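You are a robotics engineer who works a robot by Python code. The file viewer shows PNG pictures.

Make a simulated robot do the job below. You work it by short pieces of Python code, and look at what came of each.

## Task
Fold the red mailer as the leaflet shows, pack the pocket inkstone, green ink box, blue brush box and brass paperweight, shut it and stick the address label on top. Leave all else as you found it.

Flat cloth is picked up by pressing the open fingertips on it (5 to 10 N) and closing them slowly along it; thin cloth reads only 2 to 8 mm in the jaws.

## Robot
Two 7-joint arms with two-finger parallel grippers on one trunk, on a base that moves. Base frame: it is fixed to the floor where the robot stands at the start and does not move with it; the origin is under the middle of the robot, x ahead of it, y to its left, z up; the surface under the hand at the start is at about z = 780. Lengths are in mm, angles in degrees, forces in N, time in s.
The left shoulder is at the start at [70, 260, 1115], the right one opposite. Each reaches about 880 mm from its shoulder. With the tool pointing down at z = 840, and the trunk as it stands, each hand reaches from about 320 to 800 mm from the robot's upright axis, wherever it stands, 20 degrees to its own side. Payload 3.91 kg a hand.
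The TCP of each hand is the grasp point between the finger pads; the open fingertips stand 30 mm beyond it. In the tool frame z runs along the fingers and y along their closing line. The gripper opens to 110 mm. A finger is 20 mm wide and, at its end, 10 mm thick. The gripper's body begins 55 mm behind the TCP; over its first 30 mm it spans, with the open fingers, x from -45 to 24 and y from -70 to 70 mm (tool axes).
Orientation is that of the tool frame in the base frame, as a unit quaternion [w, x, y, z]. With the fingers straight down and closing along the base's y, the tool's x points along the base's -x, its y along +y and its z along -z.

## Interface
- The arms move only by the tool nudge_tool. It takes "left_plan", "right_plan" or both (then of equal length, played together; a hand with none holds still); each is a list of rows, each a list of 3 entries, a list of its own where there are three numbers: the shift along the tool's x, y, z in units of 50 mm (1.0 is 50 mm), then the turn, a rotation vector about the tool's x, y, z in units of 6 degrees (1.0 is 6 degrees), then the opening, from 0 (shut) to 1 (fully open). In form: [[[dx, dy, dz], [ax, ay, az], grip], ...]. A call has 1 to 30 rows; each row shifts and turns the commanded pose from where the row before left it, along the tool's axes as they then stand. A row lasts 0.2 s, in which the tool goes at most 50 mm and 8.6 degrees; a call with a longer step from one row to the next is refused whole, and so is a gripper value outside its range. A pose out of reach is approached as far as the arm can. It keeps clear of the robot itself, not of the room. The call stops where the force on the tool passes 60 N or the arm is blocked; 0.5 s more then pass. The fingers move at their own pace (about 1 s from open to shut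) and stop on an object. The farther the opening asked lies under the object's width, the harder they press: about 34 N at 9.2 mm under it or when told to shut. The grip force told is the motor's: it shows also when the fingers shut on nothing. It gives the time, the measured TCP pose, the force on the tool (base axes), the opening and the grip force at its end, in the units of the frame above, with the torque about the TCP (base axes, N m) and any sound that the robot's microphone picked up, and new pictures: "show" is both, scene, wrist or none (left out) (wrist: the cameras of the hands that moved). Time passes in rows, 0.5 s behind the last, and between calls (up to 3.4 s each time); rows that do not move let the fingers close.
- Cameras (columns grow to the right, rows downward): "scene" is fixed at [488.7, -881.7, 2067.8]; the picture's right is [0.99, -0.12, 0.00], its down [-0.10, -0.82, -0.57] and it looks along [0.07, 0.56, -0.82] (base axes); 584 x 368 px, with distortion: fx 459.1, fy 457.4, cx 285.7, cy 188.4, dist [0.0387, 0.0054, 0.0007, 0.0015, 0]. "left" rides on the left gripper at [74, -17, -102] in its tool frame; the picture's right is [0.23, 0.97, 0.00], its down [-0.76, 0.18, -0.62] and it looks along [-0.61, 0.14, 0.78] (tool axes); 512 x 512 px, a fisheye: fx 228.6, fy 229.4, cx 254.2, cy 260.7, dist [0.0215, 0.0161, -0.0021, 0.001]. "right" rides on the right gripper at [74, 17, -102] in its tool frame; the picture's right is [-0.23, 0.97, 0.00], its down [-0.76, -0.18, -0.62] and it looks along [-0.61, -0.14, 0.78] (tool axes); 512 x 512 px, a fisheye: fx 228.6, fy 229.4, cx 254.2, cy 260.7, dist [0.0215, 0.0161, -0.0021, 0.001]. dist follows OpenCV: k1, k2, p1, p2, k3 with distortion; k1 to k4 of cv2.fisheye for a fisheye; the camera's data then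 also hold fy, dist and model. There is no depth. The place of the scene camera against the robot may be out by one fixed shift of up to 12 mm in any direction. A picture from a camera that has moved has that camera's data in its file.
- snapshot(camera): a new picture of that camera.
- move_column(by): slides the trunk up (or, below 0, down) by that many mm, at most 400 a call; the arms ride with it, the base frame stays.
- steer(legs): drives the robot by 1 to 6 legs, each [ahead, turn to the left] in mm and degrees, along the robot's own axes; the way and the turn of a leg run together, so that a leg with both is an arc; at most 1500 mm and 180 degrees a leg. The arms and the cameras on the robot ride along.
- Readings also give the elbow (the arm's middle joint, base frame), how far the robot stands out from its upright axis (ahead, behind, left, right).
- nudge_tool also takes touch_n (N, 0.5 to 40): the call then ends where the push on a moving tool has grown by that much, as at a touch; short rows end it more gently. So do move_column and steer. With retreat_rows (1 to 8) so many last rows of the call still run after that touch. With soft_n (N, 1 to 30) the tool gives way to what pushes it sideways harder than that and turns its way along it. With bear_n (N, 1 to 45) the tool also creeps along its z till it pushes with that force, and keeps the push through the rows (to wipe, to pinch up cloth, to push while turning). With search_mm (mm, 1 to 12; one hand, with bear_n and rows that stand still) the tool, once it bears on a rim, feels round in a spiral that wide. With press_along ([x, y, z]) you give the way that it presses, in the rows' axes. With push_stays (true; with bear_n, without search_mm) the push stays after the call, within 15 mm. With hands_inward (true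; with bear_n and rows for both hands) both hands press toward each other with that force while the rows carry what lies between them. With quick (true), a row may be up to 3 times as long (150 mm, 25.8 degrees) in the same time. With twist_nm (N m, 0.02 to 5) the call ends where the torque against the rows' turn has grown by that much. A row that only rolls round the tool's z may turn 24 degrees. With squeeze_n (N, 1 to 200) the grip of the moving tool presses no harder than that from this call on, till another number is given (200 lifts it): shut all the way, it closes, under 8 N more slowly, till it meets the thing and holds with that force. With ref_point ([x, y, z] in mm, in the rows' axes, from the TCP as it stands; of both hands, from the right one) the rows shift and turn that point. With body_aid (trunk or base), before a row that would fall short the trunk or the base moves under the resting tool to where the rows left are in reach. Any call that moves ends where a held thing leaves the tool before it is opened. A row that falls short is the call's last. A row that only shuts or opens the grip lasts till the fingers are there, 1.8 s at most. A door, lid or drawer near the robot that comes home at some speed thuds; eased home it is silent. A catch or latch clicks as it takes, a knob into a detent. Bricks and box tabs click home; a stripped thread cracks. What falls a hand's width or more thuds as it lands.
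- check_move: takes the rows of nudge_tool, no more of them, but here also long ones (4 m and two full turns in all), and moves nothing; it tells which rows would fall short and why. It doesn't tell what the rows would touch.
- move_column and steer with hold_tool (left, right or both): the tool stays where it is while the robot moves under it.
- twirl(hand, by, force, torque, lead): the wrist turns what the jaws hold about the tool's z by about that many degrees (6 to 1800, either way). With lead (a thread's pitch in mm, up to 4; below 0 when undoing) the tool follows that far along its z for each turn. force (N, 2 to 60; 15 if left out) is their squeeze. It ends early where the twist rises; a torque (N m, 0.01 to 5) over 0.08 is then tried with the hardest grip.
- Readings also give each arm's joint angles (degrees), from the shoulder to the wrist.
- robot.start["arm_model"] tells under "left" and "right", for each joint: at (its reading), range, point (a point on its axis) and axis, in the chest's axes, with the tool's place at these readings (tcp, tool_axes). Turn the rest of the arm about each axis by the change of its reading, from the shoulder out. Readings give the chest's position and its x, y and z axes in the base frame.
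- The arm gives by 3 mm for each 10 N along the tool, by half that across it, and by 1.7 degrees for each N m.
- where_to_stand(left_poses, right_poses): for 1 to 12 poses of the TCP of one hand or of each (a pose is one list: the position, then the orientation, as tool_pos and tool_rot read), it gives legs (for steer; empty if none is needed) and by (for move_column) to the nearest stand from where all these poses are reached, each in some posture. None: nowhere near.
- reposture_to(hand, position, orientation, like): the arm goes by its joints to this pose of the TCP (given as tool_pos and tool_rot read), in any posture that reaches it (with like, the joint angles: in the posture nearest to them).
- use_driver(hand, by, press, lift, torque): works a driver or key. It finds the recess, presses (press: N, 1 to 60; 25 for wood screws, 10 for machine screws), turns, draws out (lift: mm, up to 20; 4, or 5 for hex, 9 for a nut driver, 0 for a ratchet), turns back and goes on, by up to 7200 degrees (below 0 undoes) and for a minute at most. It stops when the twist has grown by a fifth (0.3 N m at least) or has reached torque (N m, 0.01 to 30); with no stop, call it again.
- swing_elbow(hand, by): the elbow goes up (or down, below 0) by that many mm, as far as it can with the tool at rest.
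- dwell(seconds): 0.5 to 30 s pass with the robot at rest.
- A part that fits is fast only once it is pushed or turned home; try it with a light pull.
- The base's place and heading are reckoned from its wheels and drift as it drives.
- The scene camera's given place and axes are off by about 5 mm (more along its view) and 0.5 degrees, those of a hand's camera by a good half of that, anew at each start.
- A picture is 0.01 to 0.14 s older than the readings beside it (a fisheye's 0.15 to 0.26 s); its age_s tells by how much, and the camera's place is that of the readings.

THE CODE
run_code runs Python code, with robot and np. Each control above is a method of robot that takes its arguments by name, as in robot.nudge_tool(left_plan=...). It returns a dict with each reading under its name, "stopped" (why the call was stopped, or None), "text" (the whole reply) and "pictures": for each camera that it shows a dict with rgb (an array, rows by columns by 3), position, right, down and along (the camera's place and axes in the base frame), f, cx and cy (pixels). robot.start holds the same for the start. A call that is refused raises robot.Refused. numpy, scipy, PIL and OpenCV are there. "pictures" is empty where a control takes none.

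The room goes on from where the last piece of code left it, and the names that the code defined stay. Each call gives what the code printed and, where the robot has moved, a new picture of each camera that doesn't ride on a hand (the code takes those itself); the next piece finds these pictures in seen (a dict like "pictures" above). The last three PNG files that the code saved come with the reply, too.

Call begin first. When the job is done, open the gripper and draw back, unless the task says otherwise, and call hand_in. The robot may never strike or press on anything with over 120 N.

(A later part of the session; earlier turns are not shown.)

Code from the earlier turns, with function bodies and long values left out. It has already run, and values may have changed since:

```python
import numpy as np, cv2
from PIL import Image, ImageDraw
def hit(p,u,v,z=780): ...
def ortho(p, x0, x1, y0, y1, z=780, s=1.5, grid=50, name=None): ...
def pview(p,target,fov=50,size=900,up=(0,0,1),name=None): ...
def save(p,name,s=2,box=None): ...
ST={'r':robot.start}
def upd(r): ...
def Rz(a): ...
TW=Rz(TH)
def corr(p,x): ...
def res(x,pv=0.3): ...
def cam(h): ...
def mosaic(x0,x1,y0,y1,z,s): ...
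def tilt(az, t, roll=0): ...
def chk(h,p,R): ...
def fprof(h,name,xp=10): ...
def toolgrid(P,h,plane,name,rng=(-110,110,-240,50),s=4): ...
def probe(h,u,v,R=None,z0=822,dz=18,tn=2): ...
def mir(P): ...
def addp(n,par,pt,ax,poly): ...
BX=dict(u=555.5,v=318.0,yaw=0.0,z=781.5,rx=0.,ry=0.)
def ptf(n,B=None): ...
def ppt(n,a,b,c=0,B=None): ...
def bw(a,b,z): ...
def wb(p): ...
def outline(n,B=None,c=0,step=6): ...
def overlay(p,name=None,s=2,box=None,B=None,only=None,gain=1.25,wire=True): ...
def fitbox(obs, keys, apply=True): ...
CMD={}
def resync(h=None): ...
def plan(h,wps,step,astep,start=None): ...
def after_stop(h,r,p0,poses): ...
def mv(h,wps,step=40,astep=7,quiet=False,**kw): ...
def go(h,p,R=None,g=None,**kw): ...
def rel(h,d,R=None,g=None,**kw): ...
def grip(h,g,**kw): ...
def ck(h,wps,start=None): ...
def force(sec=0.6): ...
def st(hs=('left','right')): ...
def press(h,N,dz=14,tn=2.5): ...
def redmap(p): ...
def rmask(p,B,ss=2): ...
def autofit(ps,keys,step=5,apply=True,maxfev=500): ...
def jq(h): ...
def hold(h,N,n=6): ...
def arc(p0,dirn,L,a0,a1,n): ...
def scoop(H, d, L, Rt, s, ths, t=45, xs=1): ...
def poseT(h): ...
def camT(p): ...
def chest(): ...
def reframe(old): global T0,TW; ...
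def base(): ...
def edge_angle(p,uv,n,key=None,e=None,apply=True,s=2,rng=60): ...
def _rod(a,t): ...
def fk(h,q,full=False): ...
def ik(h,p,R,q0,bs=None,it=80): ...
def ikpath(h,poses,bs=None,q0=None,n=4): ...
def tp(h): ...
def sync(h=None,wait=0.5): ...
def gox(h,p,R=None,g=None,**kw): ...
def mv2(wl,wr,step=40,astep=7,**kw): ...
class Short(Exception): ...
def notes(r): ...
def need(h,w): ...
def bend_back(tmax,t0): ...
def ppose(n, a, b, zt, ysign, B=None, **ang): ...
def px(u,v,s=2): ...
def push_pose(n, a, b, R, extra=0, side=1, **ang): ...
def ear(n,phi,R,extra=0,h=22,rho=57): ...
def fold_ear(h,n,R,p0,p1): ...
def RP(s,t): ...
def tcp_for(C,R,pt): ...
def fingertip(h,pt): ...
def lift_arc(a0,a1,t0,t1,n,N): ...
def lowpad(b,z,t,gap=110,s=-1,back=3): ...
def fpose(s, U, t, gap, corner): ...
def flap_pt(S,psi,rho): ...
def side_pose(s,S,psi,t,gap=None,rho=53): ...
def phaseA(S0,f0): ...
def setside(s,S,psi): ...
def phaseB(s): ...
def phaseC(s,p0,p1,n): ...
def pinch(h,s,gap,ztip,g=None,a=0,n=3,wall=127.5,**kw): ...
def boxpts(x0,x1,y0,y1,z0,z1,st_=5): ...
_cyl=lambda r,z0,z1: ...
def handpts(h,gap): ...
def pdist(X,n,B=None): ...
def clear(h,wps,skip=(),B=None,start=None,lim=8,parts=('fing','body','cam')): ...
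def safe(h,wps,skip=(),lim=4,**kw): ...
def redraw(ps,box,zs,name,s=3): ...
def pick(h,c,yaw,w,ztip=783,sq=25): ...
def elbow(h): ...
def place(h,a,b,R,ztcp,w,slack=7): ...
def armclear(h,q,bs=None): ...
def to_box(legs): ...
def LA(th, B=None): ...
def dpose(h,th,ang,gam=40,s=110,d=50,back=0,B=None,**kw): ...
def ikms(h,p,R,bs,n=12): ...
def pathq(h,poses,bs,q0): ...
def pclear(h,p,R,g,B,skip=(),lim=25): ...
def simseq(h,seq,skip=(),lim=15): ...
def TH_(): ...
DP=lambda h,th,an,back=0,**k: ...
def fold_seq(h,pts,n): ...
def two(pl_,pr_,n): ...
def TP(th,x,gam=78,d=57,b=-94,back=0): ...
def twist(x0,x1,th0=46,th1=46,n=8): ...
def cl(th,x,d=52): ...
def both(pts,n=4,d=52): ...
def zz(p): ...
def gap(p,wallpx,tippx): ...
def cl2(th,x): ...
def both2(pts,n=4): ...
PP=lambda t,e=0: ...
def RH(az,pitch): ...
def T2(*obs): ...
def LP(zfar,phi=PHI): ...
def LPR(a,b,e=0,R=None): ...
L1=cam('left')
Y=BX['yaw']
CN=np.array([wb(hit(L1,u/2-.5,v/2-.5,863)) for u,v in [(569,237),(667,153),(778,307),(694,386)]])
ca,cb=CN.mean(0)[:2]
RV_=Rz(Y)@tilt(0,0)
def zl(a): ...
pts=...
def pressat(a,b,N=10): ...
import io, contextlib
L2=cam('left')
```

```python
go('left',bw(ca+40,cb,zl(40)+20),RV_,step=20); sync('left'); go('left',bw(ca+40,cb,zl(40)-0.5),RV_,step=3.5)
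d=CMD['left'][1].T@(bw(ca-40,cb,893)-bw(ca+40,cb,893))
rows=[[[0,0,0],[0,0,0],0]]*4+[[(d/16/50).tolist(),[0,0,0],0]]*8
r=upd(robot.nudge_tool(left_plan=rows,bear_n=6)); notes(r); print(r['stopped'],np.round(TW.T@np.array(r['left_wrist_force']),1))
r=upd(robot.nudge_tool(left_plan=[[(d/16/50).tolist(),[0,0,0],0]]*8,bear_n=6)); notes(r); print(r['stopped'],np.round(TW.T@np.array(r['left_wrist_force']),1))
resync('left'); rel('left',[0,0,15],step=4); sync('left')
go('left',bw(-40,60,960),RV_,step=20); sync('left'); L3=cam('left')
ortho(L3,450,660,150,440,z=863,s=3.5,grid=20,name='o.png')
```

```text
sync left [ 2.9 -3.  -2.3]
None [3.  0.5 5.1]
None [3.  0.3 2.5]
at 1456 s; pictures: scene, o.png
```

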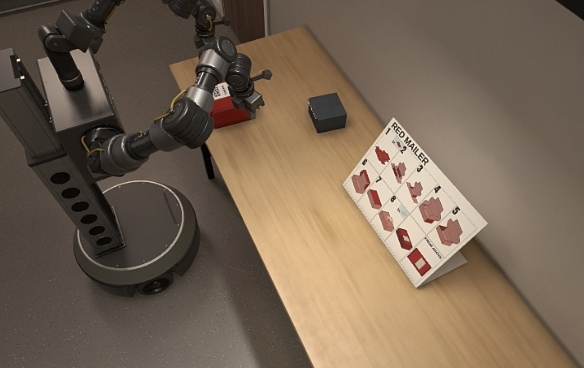

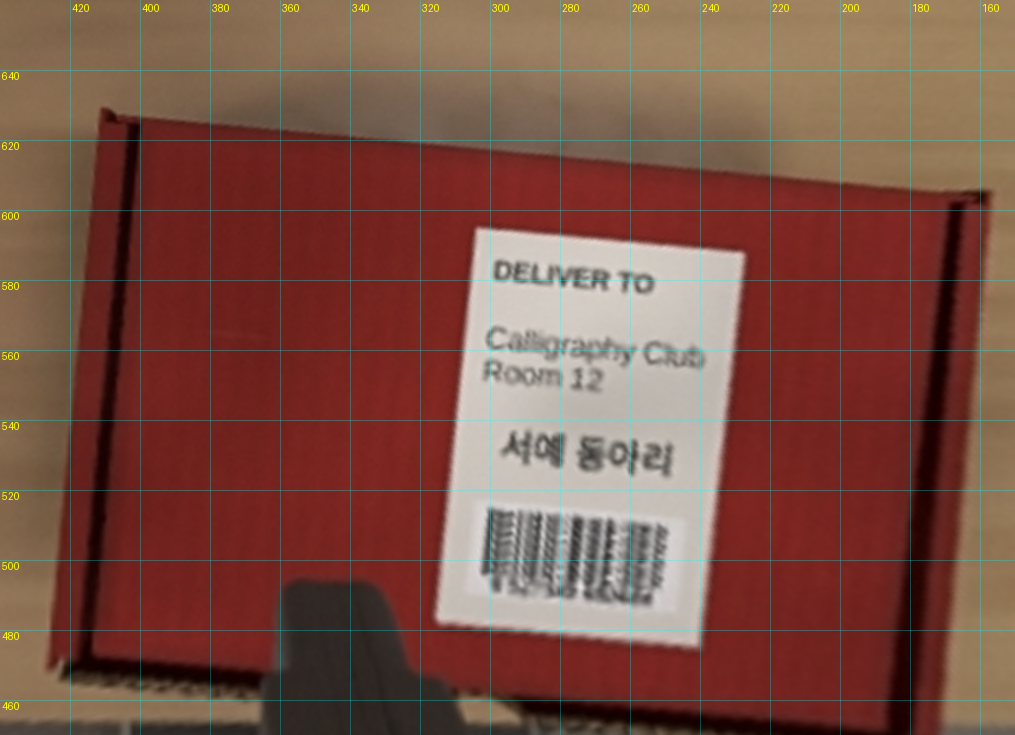

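```python
BX.update(u=538,v=293,yaw=-5); autofit([L3],['u','v','yaw'],step=2)
safe('left',[([480,470,1000],tilt(-30,15),0),([440,540,990],tilt(-45,40),0)],lim=20,step=25)
safe('right',[([470,20,990],tilt(45,40),0)],lim=20,step=25)
r=upd(robot.steer(legs=[[-150,0]])); print(r['stopped'],base()); resync(); sync()
mv2([(*CMD['left'],1,7)],[(*CMD['right'],1,7)]); force(8); st()
Lf=cam('left'); Rf=cam('right')
pview(Lf,bw(0,0,835),fov=55,size=900,name='l.png'); pview(Rf,bw(0,0,835),fov=55,size=900,name='r.png')
sc=robot.snapshot(camera='scene')['pictures']['scene']['rgb']; s0=robot.start['pictures']['scene']['rgb']
Image.fromarray(np.vstack([s0,sc]).astype('uint8')).resize((1022,1288),Image.BICUBIC).save('z.png')
```

```text
fit {'u': 537.7, 'v': 292.6, 'yaw': -5.5} cost 772 -> 692
None [-141.3  278.8  978.     0.1]
  left [290.  539.1 988.5] err [ 0.   0.3 -0.1] [-0.  -0.1 -0.1] F [ 0.  0. -0.] gap 109.7 gf 0.0 J [ 151   62 -116  135  -54   18  -50]
  right [320.6  19.7 988.8] err [ 1.   1.7 -0. ] [-0.1 -0.1 -0. ] F [ 0.   0.1 -0.1] gap 110.2 gf 0.1 J [ 141   61 -107  130  -58   17  -53]
at 1473 s; pictures: scene, l.png, r.png, z.png
```

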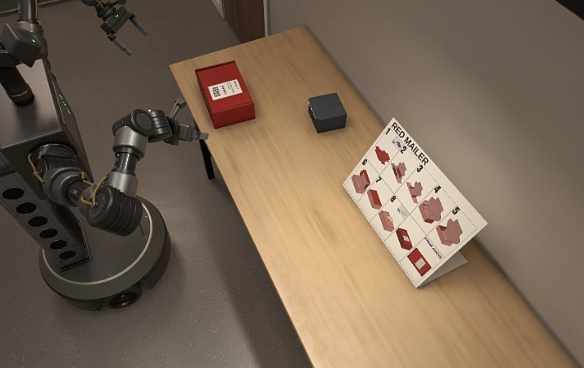

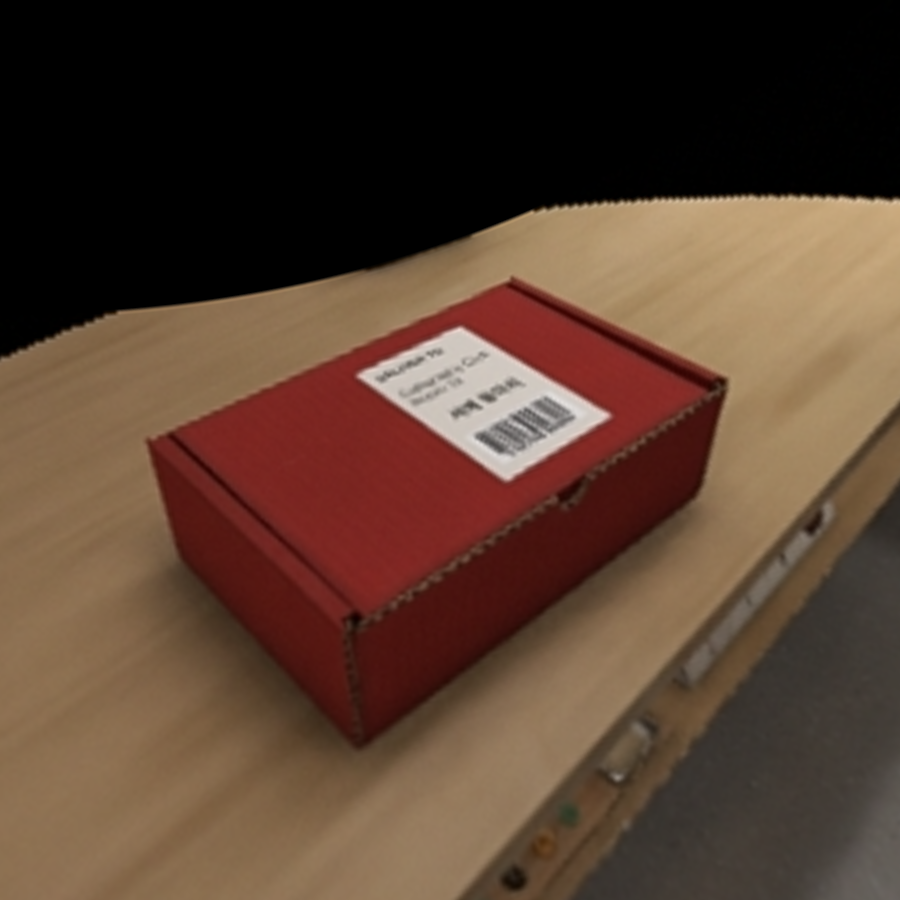

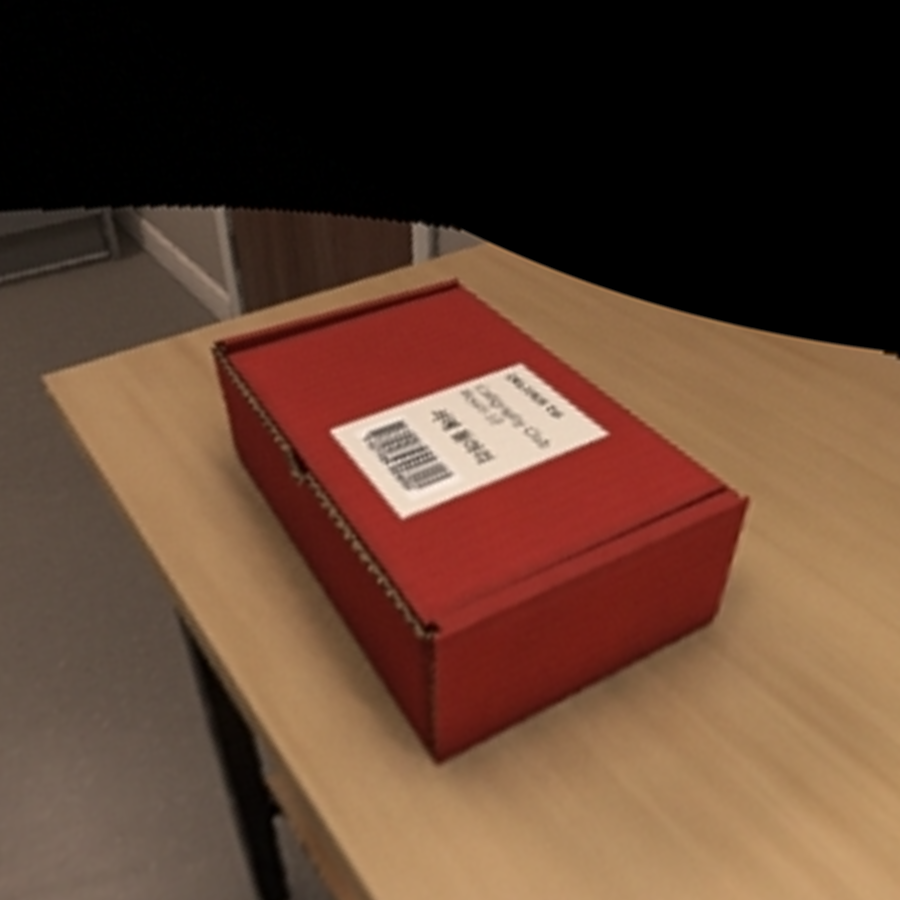

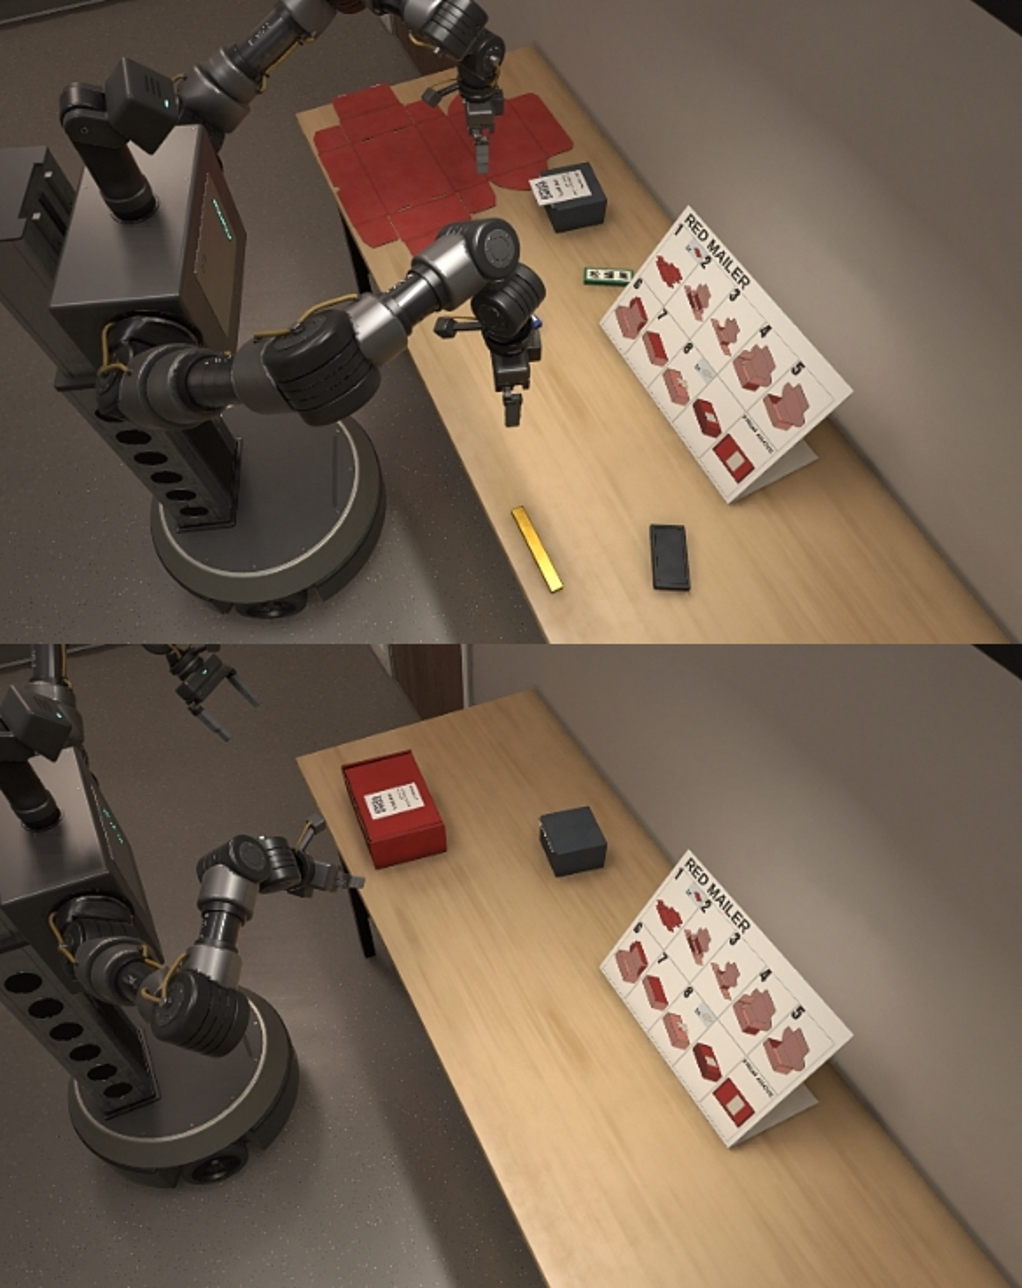

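Request:
hand_in()

```text
Handed in.
```

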